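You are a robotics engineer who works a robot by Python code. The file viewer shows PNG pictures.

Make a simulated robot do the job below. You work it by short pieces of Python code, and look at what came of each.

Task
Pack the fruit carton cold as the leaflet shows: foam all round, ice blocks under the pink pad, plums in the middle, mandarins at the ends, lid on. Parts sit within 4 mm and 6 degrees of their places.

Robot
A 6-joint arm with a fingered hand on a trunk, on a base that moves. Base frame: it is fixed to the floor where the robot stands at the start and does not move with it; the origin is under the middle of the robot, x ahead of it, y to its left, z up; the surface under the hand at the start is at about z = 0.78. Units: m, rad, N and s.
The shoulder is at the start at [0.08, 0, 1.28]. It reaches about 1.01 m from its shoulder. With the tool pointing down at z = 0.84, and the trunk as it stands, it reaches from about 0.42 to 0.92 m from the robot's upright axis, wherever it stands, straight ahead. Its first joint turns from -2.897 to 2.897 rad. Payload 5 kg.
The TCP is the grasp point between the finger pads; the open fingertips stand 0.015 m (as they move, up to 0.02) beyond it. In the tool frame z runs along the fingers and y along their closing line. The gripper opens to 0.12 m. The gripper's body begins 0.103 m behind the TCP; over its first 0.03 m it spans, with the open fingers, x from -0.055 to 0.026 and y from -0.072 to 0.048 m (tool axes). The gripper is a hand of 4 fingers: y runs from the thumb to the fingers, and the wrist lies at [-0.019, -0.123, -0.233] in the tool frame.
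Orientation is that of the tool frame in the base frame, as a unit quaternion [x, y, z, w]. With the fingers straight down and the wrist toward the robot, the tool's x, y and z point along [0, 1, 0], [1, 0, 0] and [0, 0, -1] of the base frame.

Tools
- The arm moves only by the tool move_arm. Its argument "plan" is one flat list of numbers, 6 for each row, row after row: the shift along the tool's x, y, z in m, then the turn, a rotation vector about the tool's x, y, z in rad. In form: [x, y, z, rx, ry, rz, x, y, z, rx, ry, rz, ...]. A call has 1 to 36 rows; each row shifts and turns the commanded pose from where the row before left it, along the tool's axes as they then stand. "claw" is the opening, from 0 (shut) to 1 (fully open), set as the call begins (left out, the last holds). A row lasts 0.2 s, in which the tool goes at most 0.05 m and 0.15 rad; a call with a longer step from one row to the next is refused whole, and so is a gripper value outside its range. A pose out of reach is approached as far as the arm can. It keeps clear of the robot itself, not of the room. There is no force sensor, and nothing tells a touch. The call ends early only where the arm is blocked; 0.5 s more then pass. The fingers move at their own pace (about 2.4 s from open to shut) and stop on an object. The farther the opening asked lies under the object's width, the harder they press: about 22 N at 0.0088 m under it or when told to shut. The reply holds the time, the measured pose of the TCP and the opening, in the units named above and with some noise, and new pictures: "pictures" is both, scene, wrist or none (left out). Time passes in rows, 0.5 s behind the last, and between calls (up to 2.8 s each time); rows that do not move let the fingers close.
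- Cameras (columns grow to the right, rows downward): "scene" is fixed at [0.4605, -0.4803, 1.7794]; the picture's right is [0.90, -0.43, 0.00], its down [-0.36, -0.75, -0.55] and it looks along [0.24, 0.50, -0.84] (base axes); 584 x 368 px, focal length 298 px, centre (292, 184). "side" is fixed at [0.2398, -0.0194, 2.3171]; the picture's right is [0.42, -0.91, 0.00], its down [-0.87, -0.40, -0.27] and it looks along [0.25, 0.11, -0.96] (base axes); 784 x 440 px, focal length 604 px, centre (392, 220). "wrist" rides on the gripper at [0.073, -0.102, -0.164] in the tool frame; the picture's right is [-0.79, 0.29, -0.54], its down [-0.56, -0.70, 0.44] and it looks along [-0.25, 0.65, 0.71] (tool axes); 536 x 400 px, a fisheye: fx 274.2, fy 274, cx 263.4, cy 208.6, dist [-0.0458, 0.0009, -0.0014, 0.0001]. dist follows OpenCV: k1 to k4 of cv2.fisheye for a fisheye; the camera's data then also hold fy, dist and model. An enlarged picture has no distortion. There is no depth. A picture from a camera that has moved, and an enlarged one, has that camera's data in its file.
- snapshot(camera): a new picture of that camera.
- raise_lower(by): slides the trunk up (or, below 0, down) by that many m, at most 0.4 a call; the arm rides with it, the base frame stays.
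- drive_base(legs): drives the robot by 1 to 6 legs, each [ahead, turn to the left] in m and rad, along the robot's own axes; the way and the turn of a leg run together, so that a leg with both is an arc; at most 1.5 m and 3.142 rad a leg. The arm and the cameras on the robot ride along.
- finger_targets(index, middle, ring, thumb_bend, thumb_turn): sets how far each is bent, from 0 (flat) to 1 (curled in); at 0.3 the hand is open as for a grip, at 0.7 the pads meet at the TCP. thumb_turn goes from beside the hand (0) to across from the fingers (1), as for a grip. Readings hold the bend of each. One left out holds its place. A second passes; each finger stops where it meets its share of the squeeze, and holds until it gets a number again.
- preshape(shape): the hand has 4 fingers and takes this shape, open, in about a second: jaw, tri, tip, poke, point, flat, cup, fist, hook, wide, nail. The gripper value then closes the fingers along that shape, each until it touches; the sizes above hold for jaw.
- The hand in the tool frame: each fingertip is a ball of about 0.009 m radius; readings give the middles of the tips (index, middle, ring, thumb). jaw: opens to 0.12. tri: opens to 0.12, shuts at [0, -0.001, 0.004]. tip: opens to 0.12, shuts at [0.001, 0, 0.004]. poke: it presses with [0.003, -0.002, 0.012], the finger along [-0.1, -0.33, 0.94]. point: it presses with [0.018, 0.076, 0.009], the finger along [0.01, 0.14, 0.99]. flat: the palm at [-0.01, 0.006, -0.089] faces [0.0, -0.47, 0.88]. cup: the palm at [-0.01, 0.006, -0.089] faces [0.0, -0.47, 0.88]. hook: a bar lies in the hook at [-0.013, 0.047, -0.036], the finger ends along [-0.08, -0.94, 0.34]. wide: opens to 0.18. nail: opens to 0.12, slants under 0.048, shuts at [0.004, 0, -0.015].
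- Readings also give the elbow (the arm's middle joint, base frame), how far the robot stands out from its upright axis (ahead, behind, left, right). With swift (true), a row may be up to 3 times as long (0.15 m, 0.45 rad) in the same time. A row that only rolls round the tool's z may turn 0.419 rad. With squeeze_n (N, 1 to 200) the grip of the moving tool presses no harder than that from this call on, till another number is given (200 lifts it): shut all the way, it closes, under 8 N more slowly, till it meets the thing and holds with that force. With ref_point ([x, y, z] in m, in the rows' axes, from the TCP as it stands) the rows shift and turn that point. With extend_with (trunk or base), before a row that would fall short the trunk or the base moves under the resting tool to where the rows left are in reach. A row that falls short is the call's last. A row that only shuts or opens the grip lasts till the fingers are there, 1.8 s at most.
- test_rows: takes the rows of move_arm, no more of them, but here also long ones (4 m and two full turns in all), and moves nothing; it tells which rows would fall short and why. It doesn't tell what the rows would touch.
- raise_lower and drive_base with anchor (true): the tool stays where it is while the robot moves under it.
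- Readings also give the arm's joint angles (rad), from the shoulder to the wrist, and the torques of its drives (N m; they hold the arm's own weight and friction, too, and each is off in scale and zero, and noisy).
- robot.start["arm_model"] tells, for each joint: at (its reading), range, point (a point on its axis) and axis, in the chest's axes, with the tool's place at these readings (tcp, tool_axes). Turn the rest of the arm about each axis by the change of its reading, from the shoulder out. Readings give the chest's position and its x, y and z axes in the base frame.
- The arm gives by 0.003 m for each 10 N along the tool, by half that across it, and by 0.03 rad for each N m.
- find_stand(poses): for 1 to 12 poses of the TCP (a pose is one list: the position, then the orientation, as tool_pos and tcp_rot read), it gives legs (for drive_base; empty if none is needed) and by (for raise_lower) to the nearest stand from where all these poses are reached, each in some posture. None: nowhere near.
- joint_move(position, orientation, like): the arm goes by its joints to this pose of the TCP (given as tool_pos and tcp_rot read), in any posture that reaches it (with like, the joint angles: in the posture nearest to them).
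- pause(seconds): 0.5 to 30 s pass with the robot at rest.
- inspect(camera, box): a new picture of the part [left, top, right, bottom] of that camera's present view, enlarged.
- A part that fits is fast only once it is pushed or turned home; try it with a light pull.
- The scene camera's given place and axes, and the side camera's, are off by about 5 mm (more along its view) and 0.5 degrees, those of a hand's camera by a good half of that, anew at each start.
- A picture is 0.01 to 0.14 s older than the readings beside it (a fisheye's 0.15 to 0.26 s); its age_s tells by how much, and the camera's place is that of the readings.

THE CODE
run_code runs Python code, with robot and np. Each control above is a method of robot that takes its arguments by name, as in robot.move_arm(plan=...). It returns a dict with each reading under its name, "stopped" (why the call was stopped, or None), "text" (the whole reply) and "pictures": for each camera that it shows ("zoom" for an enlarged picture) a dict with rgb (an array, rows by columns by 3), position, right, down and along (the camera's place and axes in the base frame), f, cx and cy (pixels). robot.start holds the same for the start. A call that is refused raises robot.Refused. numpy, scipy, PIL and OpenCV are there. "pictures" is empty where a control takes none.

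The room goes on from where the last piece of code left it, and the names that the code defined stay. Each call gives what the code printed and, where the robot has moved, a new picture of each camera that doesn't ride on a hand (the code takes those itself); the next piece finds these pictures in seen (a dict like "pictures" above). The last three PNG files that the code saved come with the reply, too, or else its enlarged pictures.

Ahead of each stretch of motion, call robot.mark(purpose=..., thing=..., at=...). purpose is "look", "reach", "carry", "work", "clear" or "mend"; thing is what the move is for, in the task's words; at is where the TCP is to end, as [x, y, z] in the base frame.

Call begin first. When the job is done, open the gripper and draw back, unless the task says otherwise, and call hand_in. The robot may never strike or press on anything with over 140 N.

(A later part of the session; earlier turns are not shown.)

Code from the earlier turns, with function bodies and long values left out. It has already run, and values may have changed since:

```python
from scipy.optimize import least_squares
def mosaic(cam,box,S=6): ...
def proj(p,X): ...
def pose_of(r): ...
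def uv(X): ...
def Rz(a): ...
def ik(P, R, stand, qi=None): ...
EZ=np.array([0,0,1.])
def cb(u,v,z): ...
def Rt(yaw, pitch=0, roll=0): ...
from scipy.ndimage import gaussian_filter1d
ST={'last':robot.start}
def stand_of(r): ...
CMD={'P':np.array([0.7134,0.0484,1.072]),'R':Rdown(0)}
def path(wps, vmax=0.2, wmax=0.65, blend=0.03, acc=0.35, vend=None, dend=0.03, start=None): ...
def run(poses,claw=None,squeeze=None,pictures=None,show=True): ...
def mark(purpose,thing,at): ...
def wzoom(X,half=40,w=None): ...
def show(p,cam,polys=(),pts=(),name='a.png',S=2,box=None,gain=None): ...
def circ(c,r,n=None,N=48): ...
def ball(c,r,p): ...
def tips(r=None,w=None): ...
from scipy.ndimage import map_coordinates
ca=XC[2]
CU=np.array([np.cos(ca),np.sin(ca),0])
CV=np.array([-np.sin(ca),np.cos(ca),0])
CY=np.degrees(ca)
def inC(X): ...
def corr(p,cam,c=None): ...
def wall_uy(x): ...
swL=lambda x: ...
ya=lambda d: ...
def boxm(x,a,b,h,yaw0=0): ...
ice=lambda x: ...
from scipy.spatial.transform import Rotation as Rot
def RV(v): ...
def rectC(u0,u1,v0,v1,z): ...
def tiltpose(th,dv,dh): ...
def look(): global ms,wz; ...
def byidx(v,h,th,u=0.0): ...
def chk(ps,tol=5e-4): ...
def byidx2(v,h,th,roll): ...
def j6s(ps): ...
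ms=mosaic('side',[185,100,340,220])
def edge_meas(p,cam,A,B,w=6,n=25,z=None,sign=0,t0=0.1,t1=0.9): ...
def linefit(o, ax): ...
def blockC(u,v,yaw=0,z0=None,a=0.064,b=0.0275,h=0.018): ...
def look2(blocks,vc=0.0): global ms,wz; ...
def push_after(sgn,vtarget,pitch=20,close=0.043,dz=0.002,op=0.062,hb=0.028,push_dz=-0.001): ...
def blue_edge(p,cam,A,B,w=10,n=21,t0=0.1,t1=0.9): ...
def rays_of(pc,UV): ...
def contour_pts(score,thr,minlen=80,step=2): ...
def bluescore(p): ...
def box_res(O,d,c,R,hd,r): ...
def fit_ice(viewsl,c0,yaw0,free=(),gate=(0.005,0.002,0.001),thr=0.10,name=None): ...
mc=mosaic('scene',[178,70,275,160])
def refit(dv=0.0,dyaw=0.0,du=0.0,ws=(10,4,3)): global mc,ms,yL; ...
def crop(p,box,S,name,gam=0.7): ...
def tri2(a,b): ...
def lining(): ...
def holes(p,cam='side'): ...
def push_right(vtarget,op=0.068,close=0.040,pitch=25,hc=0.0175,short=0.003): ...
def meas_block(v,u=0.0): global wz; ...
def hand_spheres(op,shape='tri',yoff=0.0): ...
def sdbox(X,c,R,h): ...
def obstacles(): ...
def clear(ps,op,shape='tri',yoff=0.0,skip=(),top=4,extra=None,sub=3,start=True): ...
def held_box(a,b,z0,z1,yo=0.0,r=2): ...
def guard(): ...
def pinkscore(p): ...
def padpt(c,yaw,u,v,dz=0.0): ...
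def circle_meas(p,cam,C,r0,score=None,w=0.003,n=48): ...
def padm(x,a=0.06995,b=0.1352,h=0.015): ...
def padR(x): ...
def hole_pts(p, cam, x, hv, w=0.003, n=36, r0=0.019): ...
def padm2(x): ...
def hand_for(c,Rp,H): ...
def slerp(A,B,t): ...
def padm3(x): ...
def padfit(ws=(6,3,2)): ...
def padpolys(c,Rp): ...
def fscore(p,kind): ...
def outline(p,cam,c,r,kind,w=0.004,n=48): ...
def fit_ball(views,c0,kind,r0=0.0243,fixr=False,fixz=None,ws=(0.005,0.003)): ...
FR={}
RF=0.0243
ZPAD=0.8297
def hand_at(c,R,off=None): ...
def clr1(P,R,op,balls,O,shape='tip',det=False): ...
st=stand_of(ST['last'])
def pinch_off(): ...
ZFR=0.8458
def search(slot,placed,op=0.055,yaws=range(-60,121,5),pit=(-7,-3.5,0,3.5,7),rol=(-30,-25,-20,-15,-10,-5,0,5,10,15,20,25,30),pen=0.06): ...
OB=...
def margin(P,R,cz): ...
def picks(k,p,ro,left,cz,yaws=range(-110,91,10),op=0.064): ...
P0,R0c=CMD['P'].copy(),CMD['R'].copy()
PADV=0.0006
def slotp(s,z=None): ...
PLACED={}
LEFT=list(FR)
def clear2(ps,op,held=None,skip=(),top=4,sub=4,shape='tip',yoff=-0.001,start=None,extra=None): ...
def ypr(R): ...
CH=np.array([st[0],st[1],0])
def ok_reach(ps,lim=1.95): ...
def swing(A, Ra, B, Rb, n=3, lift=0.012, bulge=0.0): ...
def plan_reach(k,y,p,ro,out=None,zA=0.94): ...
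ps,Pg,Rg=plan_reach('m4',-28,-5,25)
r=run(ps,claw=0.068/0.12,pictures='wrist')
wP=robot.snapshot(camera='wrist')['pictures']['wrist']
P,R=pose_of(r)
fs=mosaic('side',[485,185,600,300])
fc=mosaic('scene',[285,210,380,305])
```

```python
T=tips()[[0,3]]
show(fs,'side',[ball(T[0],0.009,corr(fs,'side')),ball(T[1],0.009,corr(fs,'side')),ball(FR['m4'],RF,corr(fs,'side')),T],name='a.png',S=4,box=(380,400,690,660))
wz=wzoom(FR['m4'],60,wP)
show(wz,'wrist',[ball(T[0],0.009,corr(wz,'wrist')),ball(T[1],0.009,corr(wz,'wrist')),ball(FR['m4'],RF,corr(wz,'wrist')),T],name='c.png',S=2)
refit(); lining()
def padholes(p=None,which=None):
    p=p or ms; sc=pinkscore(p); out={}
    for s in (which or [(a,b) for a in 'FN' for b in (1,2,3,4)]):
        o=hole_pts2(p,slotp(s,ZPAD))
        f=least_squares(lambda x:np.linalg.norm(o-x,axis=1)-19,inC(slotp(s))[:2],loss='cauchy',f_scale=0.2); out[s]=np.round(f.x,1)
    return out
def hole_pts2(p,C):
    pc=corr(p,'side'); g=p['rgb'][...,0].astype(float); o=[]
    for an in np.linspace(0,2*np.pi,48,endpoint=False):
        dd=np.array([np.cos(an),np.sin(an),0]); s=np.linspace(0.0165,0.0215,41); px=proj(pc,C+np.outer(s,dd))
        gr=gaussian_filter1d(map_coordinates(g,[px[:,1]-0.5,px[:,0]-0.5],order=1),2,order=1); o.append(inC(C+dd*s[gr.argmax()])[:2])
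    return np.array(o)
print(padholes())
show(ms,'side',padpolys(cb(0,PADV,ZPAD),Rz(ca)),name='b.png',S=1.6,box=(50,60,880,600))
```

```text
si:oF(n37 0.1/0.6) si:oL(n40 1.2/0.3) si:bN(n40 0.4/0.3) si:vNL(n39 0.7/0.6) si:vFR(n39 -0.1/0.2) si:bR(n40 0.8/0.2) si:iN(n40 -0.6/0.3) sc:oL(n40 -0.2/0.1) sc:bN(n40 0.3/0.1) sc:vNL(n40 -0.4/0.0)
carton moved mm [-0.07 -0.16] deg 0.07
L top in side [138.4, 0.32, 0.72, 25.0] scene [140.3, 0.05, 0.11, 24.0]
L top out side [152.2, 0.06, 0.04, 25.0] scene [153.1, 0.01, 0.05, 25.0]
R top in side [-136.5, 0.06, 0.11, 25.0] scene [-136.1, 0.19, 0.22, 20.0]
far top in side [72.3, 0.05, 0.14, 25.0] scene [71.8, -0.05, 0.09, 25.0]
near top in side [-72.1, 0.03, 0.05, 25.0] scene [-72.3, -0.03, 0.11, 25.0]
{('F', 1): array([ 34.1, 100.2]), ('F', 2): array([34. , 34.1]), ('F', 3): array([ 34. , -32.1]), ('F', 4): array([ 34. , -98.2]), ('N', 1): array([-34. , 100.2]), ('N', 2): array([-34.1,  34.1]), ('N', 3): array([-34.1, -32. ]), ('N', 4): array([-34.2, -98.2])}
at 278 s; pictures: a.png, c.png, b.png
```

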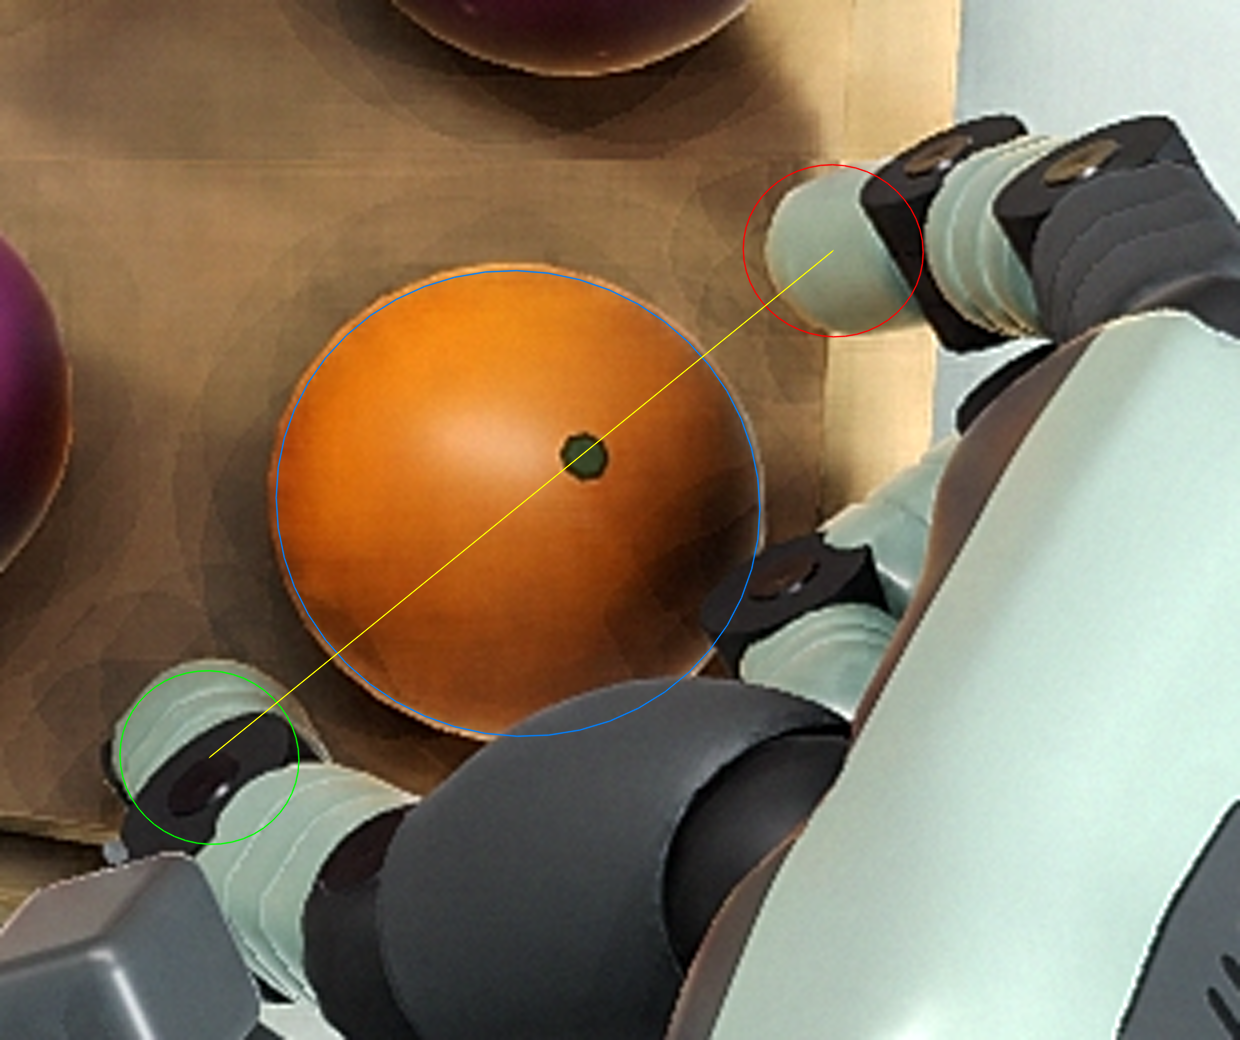

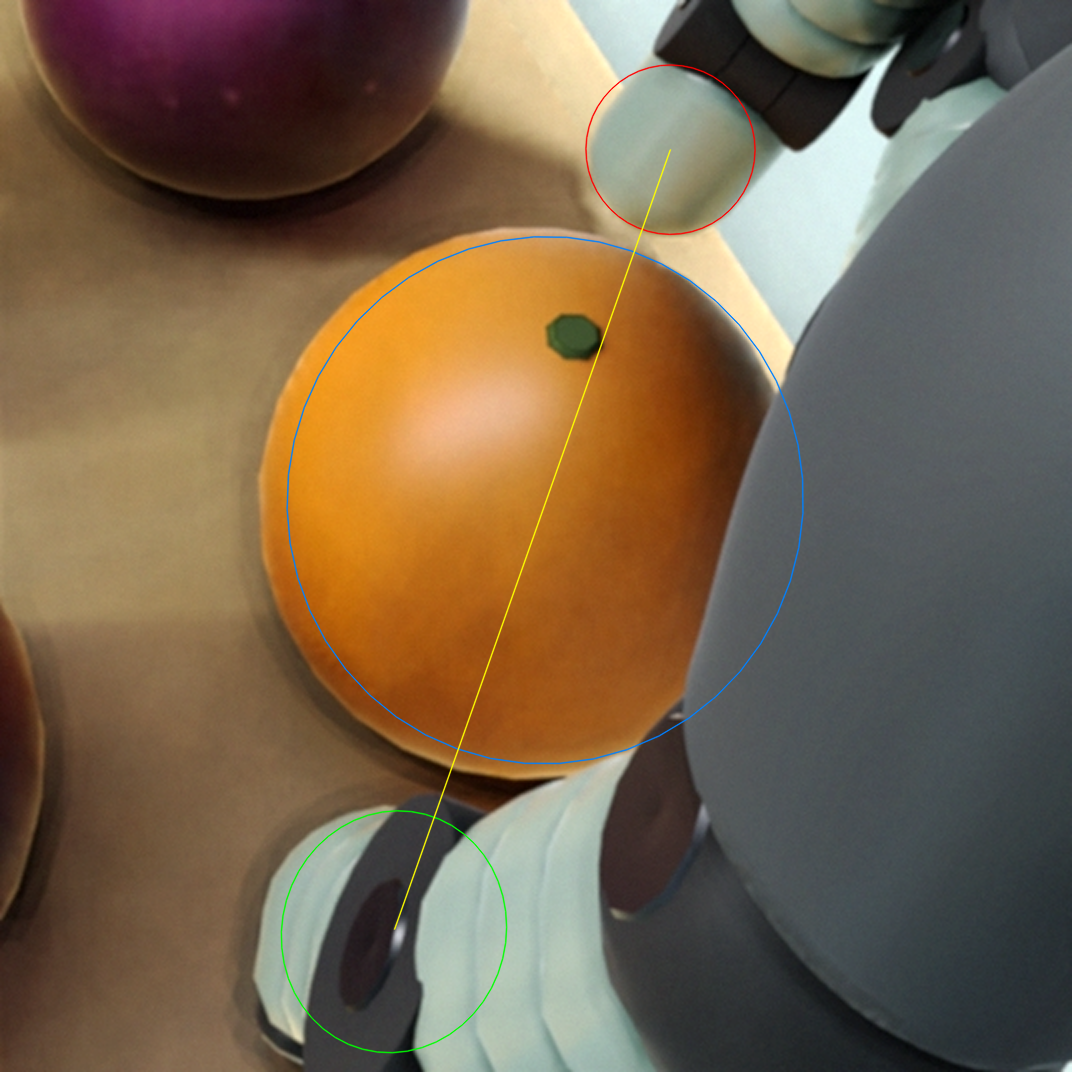

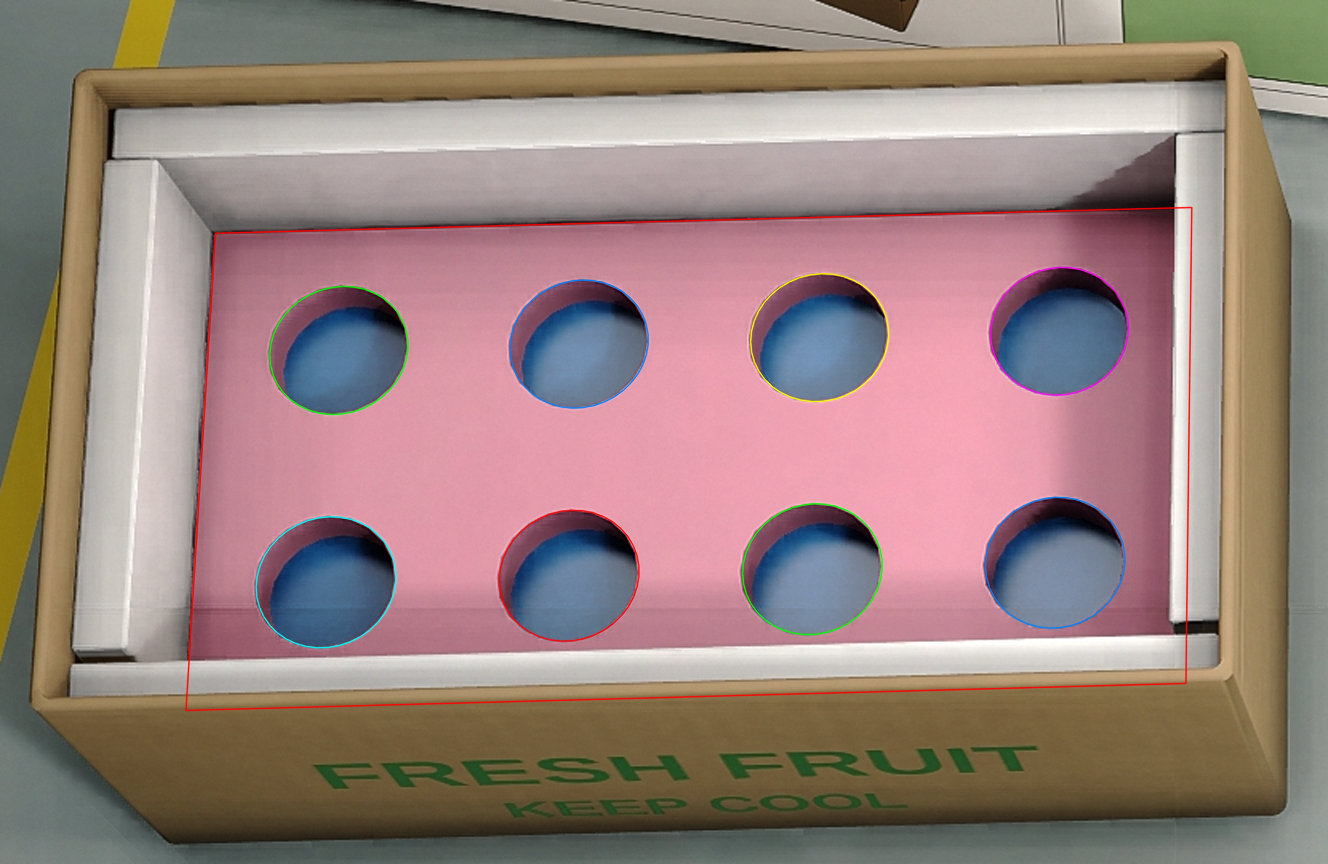

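```python
RF=0.025; PADV=0.001; ZFR=0.8465
def grip(sq=6,lo=0.040,hi=0.0515):
    r=run([(CMD['P'],CMD['R'])],claw=0.0,squeeze=sq)
    n=0
    while r['gripper_width']>hi and n<2:
        r=run([(CMD['P'],CMD['R'])]); n+=1
    print(r['fingertips']); return r
r=grip()
wP=robot.snapshot(camera='wrist')['pictures']['wrist']
T=tips()[[0,3]]; wz=wzoom(FR['m4'],60,wP)
show(wz,'wrist',[ball(T[0],0.009,corr(wz,'wrist')),ball(T[1],0.009,corr(wz,'wrist')),ball(FR['m4'],RF,corr(wz,'wrist')),T],name='c.png',S=2)
fs=mosaic('side',[485,185,600,300])
show(fs,'side',[ball(T[0],0.009,corr(fs,'side')),ball(T[1],0.009,corr(fs,'side')),ball(FR['m4'],RF,corr(fs,'side')),T],name='a.png',S=4,box=(380,400,690,660))
```

```text
t=279.3 stopped None pos [ 0.6898 -0.3061  0.8213] yaw -28.20 z [ 0.2697  0.3365 -0.9022] w 0.0461
   off cmd mm [-0.4  1.3 -1.1] deg [ 0.08 -0.03 -0.19]
[[0.0, 0.0289, 0.0038], [-0.0113, -0.0041, -0.0584], [-0.0334, -0.0082, -0.0664], [-0.0004, -0.0363, 0.0026]]
at 279 s; pictures: scene, side, c.png, a.png
```

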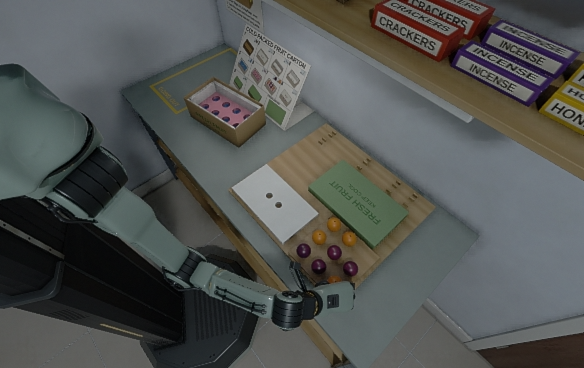

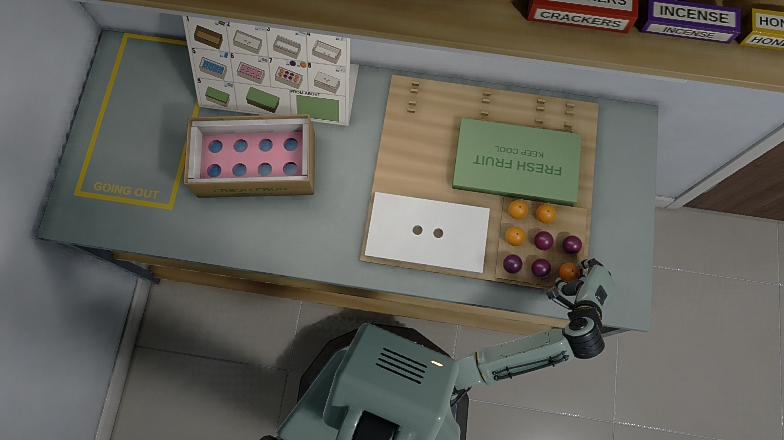

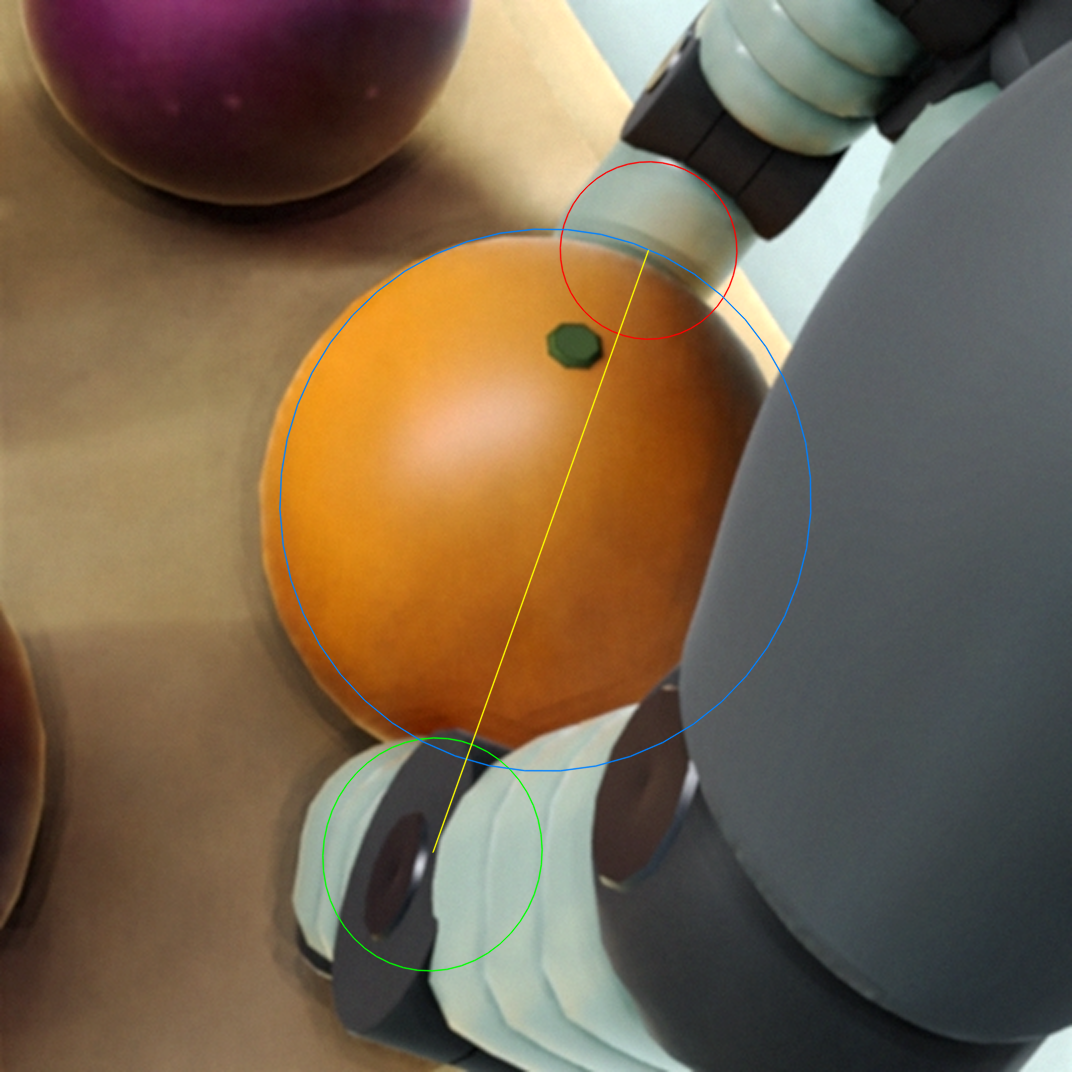

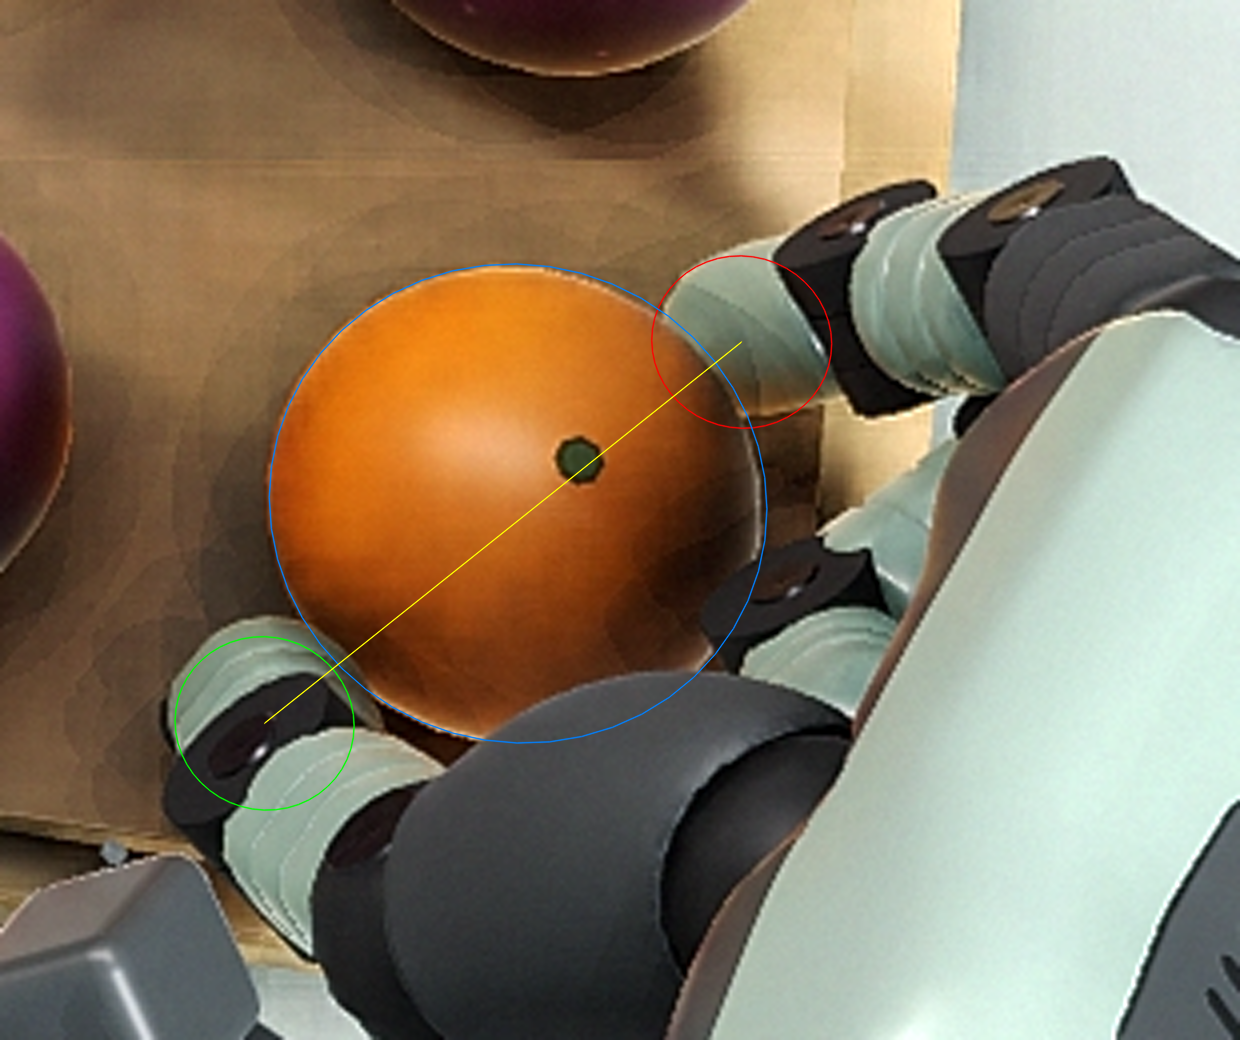

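```python
def plan_carry(s,y,p,ro,held,hover=0.0,shift=(0,0),zB=0.94,zA=None):
    Rp=Rt(CY+y,p,ro); c=slotp(s)+shift[0]*CU+shift[1]*CV; Pp=c-Rp@held; P,R=CMD['P'],CMD['R']
    ap=(EZ-Rp[:,2])/2; ap/=ap[2]; B=Pp+ap*(zB-Pp[2]); A=P.copy(); A[2]=zA or 0.905
    for bulge in (0,0.02,0.04,0.06,0.08,0.10,0.13):
        ps=path([(A,R)]+swing(A,R,B+0.008*EZ,Rp,bulge=bulge,lift=0.02)+[(B+0.008*EZ,Rp),(Pp+ap*hover,Rp)],vmax=0.225,wmax=0.7,blend=0.025,acc=0.3,vend=0.045,dend=0.02)
        if ok_reach(ps): break
    print('bulge',bulge); return ps,Pp,Rp,ap
P,R=pose_of(ST['last']); held=R.T@(FR['m4']-P)+np.array([0,-0.0007,0]); print(held)
LEFT.remove('m4')
mark('carry','mandarin',slotp(('N',1)))
P0=CMD['P'].copy()
r=run([(P0+0.003*EZ,CMD['R']),(P0+0.010*EZ,CMD['R']),(P0+0.016*EZ,CMD['R'])],pictures='wrist'); print(r['fingertips'])
wP=robot.snapshot(camera='wrist')['pictures']['wrist']; P,R=pose_of(r); cF=P+R@held
T=tips()[[0,3]]; wz=wzoom(cF,60,wP)
show(wz,'wrist',[ball(T[0],0.009,corr(wz,'wrist')),ball(T[1],0.009,corr(wz,'wrist')),ball(cF,RF,corr(wz,'wrist')),T],name='c.png',S=2)
ps,Pp,Rp,ap=plan_carry(('N',1),45,-5,25,held,hover=0.018,shift=(0.0005,-0.0005))
chk(ps); clear2(ps,0.047,held=held,top=6,yoff=-0.003); clear2([(Pp,Rp)],0.054,held=held,top=6,start=(Pp+0.018*ap,Rp))
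```

```text
[ 0.     -0.0006  0.0062]
t=280.4 stopped None pos [ 0.6888 -0.3064  0.8387] yaw -28.20 z [ 0.2697  0.3365 -0.9022] w 0.0439
   off cmd mm [-1.4  1.   0.3] deg [ 0.08 -0.03 -0.19]
[[0.0007, 0.0281, 0.0051], [-0.0105, -0.0028, -0.0684], [-0.0329, -0.0063, -0.0768], [-0.0004, -0.0363, 0.0026]]
bulge 0
rows 29 err 0.0000 j6 1.72 elbow bend 1.13 elbow z 0.91
clearance mm: [('tIP', 'fN', 7.0, 28), ('ttip', 'fN', 7.4, 28), ('tnail', 'fN', 7.5, 28), ('fruit', 'pad', 9.8, 28), ('inail', 'fL', 10.3, 28), ('itip', 'fL', 10.7, 28)]
clearance mm: [('fruit', 'pad', -8.2, 0), ('tIP', 'fN', 1.9, 0), ('tnail', 'pad', 2.0, 0), ('iDIP', 'fL', 2.3, 0), ('inail', 'fL', 2.6, 0), ('itip', 'fL', 3.5, 0)]
at 280 s; pictures: scene, side, c.png
```

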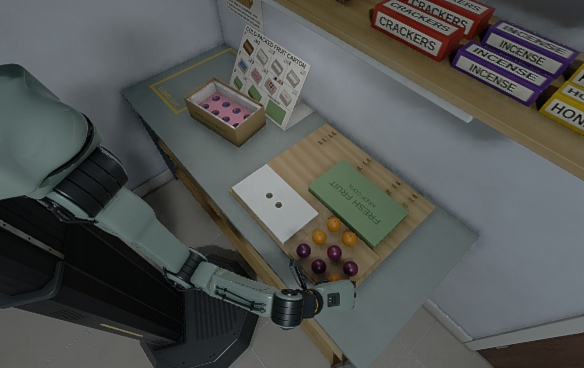

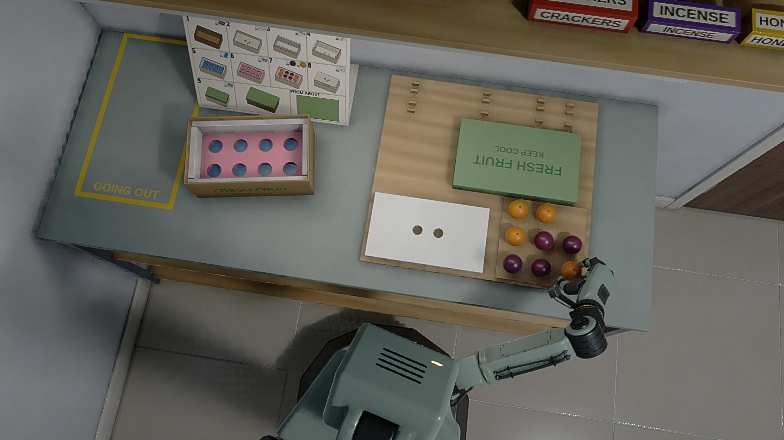

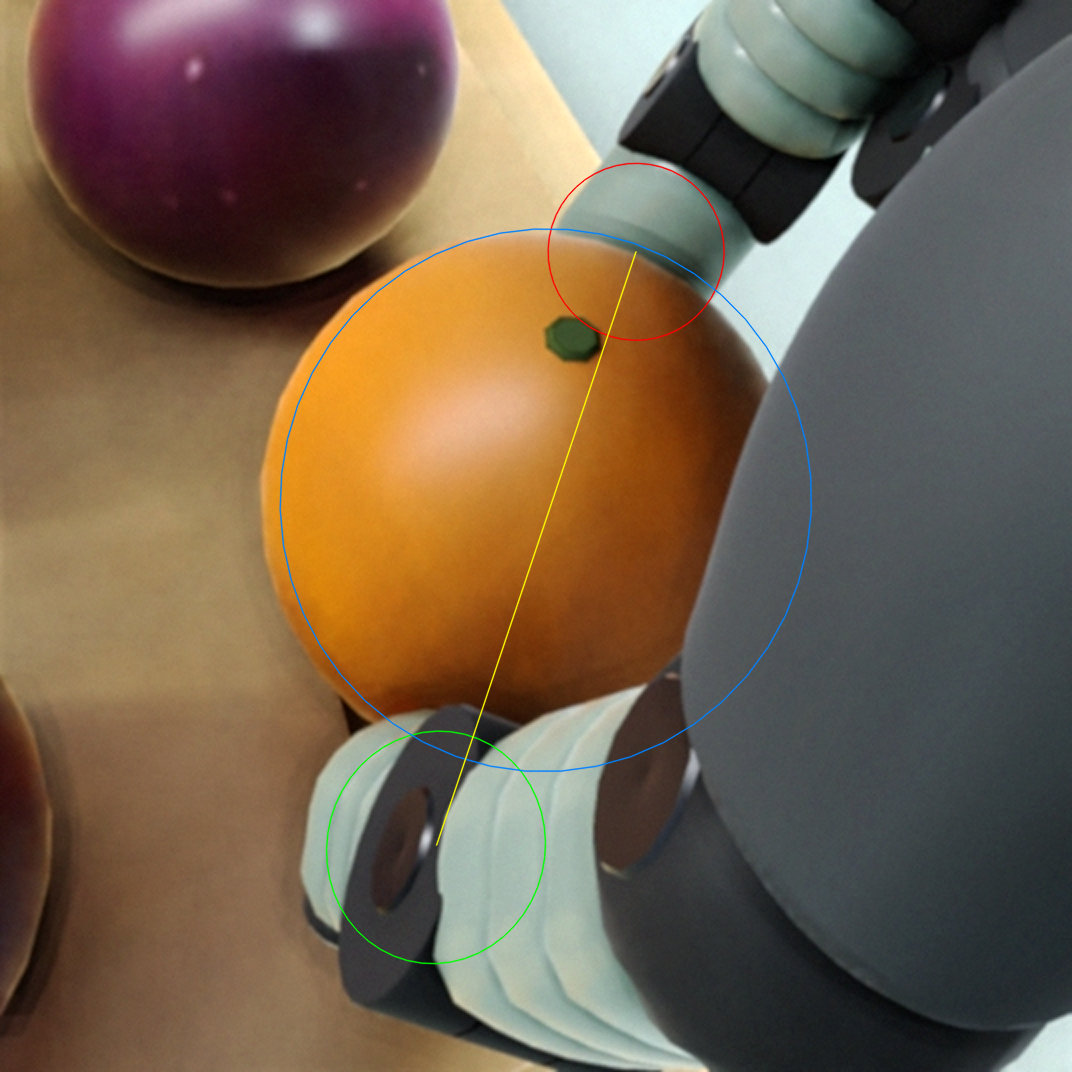

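```python
r=run(ps,pictures='wrist'); print(r['fingertips'])
def look_fruit(cF,name='',zoomhalf=70):
    global wP
    wP=robot.snapshot(camera='wrist')['pictures']['wrist']; refit()
    T=tips()[[0,3]]; wz=wzoom(cF,zoomhalf,wP)
    hs=[circ(slotp((a,b),ZPAD),0.019) for a in 'FN' for b in (1,2,3,4)]
    show(wz,'wrist',[ball(cF,RF,corr(wz,'wrist'))]+[h for h in hs if np.linalg.norm(h.mean(0)-cF)<0.05],name='c.png',S=2)
    show(ms,'side',[ball(cF,RF,corr(ms,'side'))],name='a.png',S=1.6,box=(50,60,880,600))
    show(mc,'scene',[ball(cF,RF,corr(mc,'scene'))],name='b.png',S=2,box=(0,60,584,480))
P,R=pose_of(r); cF=P+R@held; print(np.round(inC(cF),1)); look_fruit(cF)
```

```text
t=286.6 stopped None pos [0.5529 0.6331 0.8692] yaw 71.94 z [-0.3795  0.2045 -0.9023] w 0.0415
   off cmd mm [ 0.2  0.7 -0.9] deg [-0.1   0.14  0.15]
[[0.0007, 0.0281, 0.0051], [-0.0105, -0.0028, -0.0684], [-0.0336, -0.0052, -0.0765], [0.0, -0.0351, 0.0043]]
[-30.7  96.9 863.6]
si:oF(n33 0.6/0.4) si:oL(n31 2.4/0.2) si:bN(n29 0.8/0.2) si:vNL(n40 1.0/0.6) si:vFR(n38 0.4/0.1) si:bR(n40 1.5/0.3) si:iN(n25 -0.4/0.3) sc:oL(n24 0.7/0.1) sc:bN(n27 0.5/0.2) sc:vNL(n40 -0.5/0.1)
carton moved mm [0.14 0.33] deg -0.06
at 287 s; pictures: scene, side, c.png, a.png, b.png
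```

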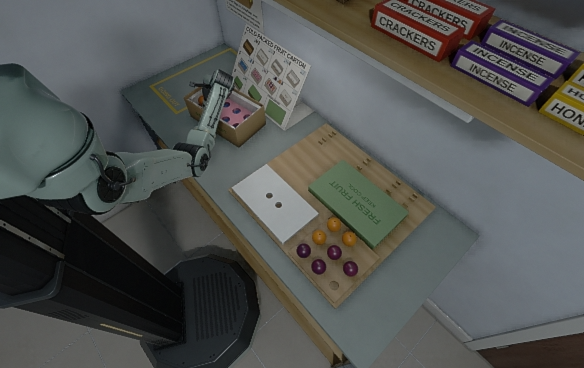

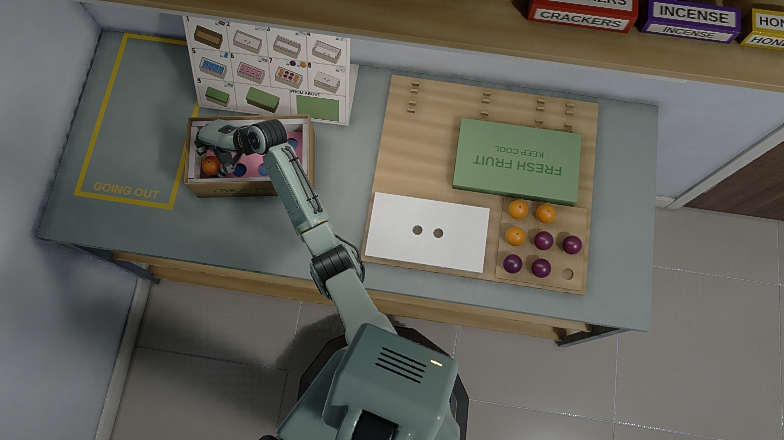

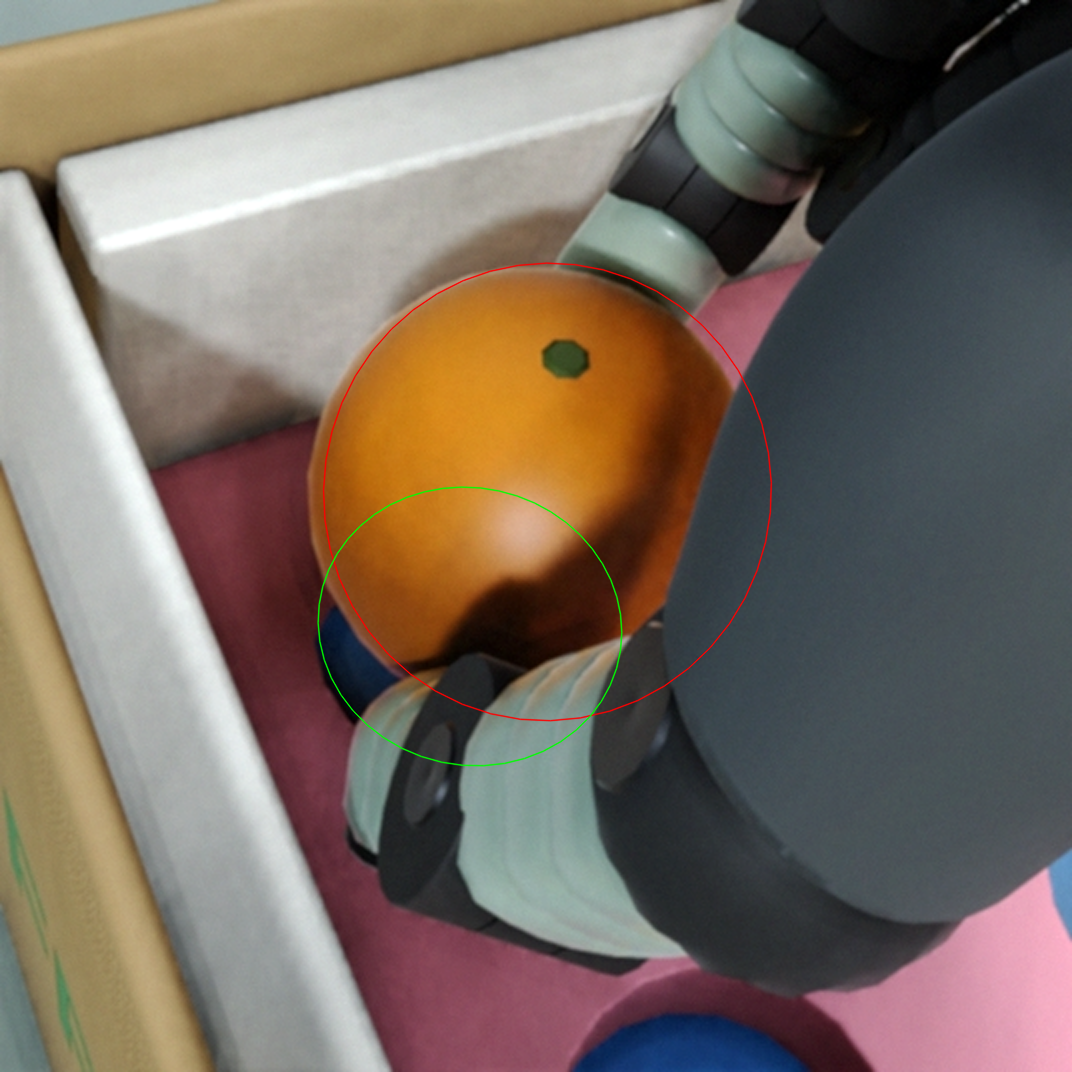

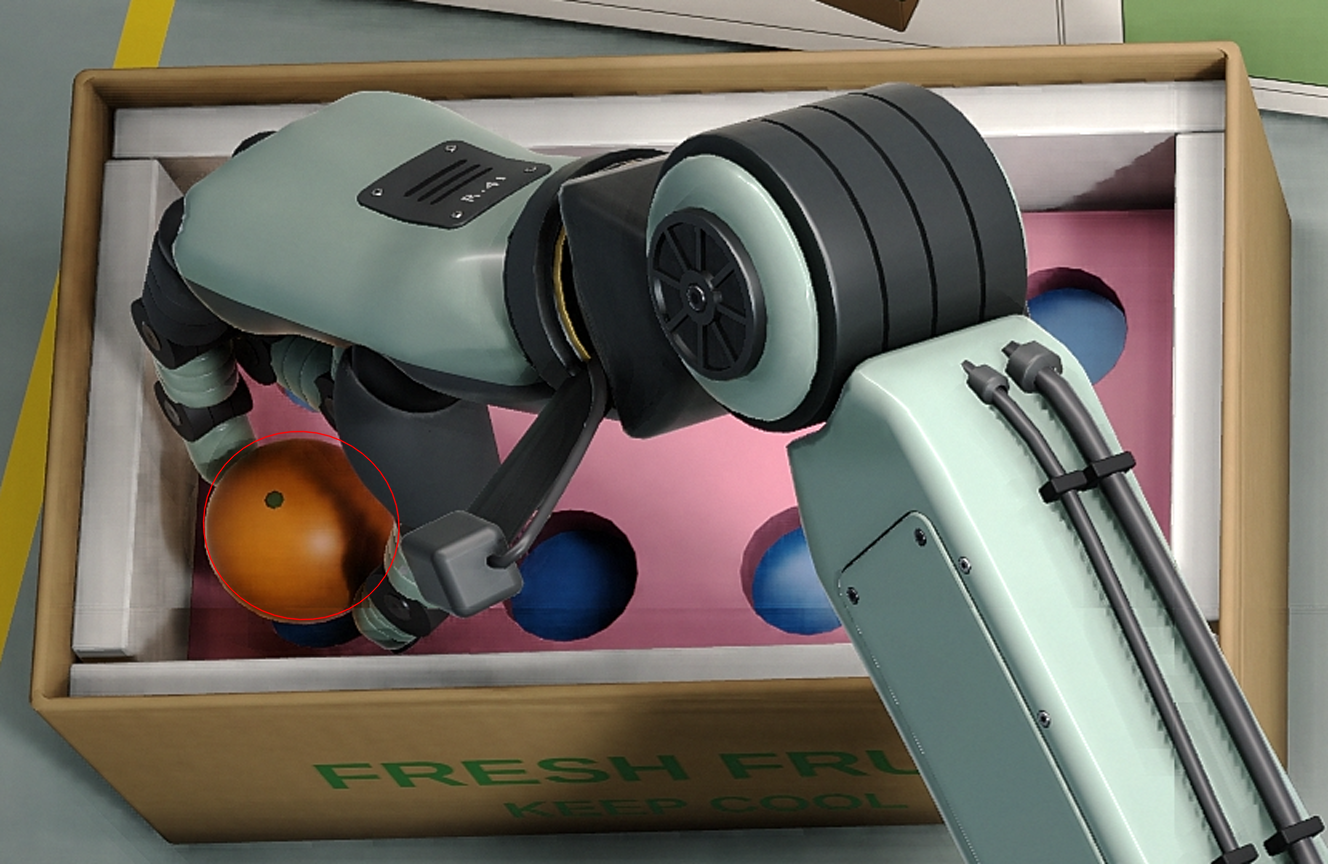

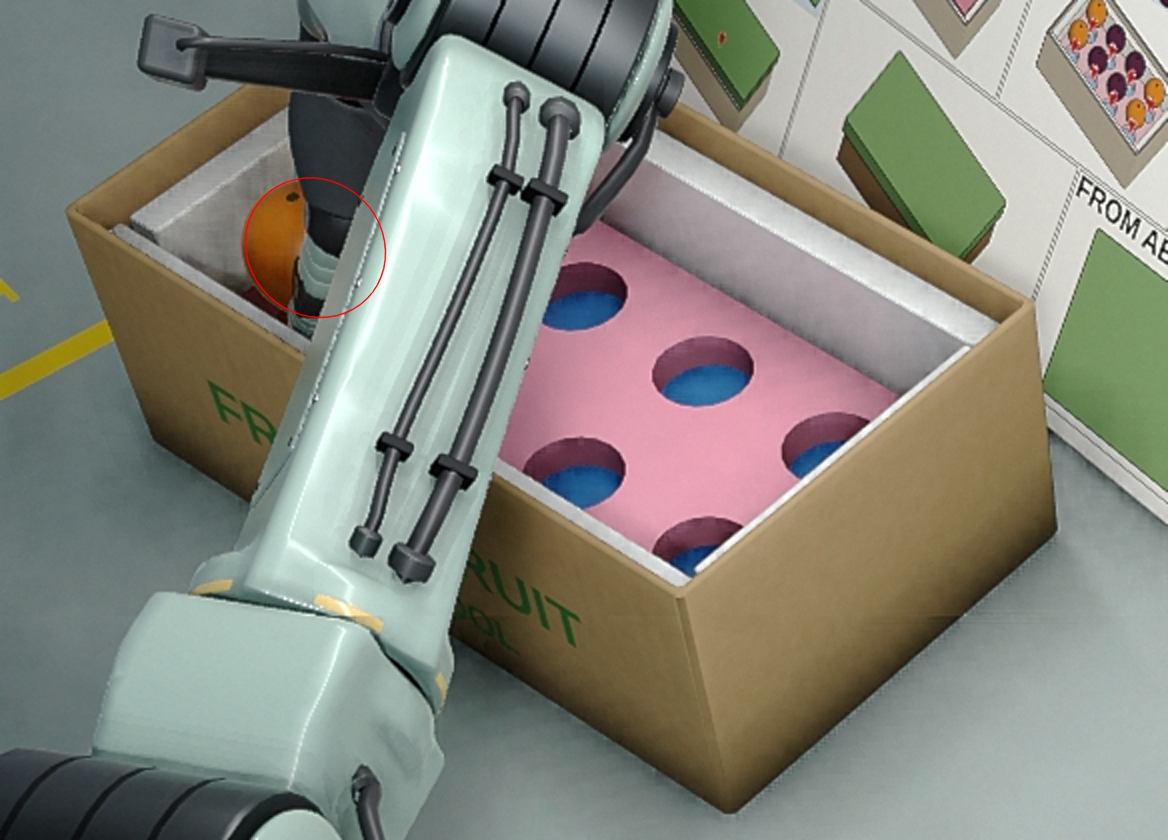

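```python
held=held+np.array([0.001,-0.0003,0])
Pp=slotp(('N',1))+0.0003*CU-0.0005*CV-Rp@held
ps=path([(Pp,Rp)],vmax=0.04,acc=0.12)
r=run(ps); P,R=pose_of(r); print(np.round(inC(P+R@held),1))
mark('clear','mandarin',Pp+0.03*ap)
r=run([(Pp,Rp)],claw=0.054/0.12,pictures='wrist'); print(r['fingertips'])
look_fruit(slotp(('N',1),0.8455))
```

```text
t=287.7 stopped None pos [0.5497 0.6349 0.8519] yaw 71.94 z [-0.3795  0.2045 -0.9023] w 0.0417
   off cmd mm [-0.3  0.1  0.2] deg [-0.1   0.14  0.15]
[-33.9  99.9 846.7]
t=289.2 stopped None pos [0.5501 0.6346 0.8522] yaw 71.94 z [-0.3795  0.2045 -0.9023] w 0.0548
   off cmd mm [ 0.1 -0.2  0.5] deg [-0.1   0.14  0.15]
[[0.0003, 0.0354, 0.0055], [-0.0111, -0.0047, -0.0572], [-0.0338, -0.0081, -0.0663], [0.0005, -0.0383, 0.0044]]
si:oF(n34 0.5/0.5) si:oL(n39 2.4/0.2) si:bN(n29 0.7/0.2) si:vNL(n40 1.0/0.6) si:vFR(n38 0.4/0.1) si:bR(n40 1.6/0.3) si:iN(n26 -0.4/0.3) sc:oL(n23 0.6/0.2) sc:bN(n27 0.4/0.2) sc:vNL(n40 -0.5/0.1)
carton moved mm [-0.04  0.03] deg -0.02
at 289 s; pictures: scene, side, c.png, a.png, b.png
```

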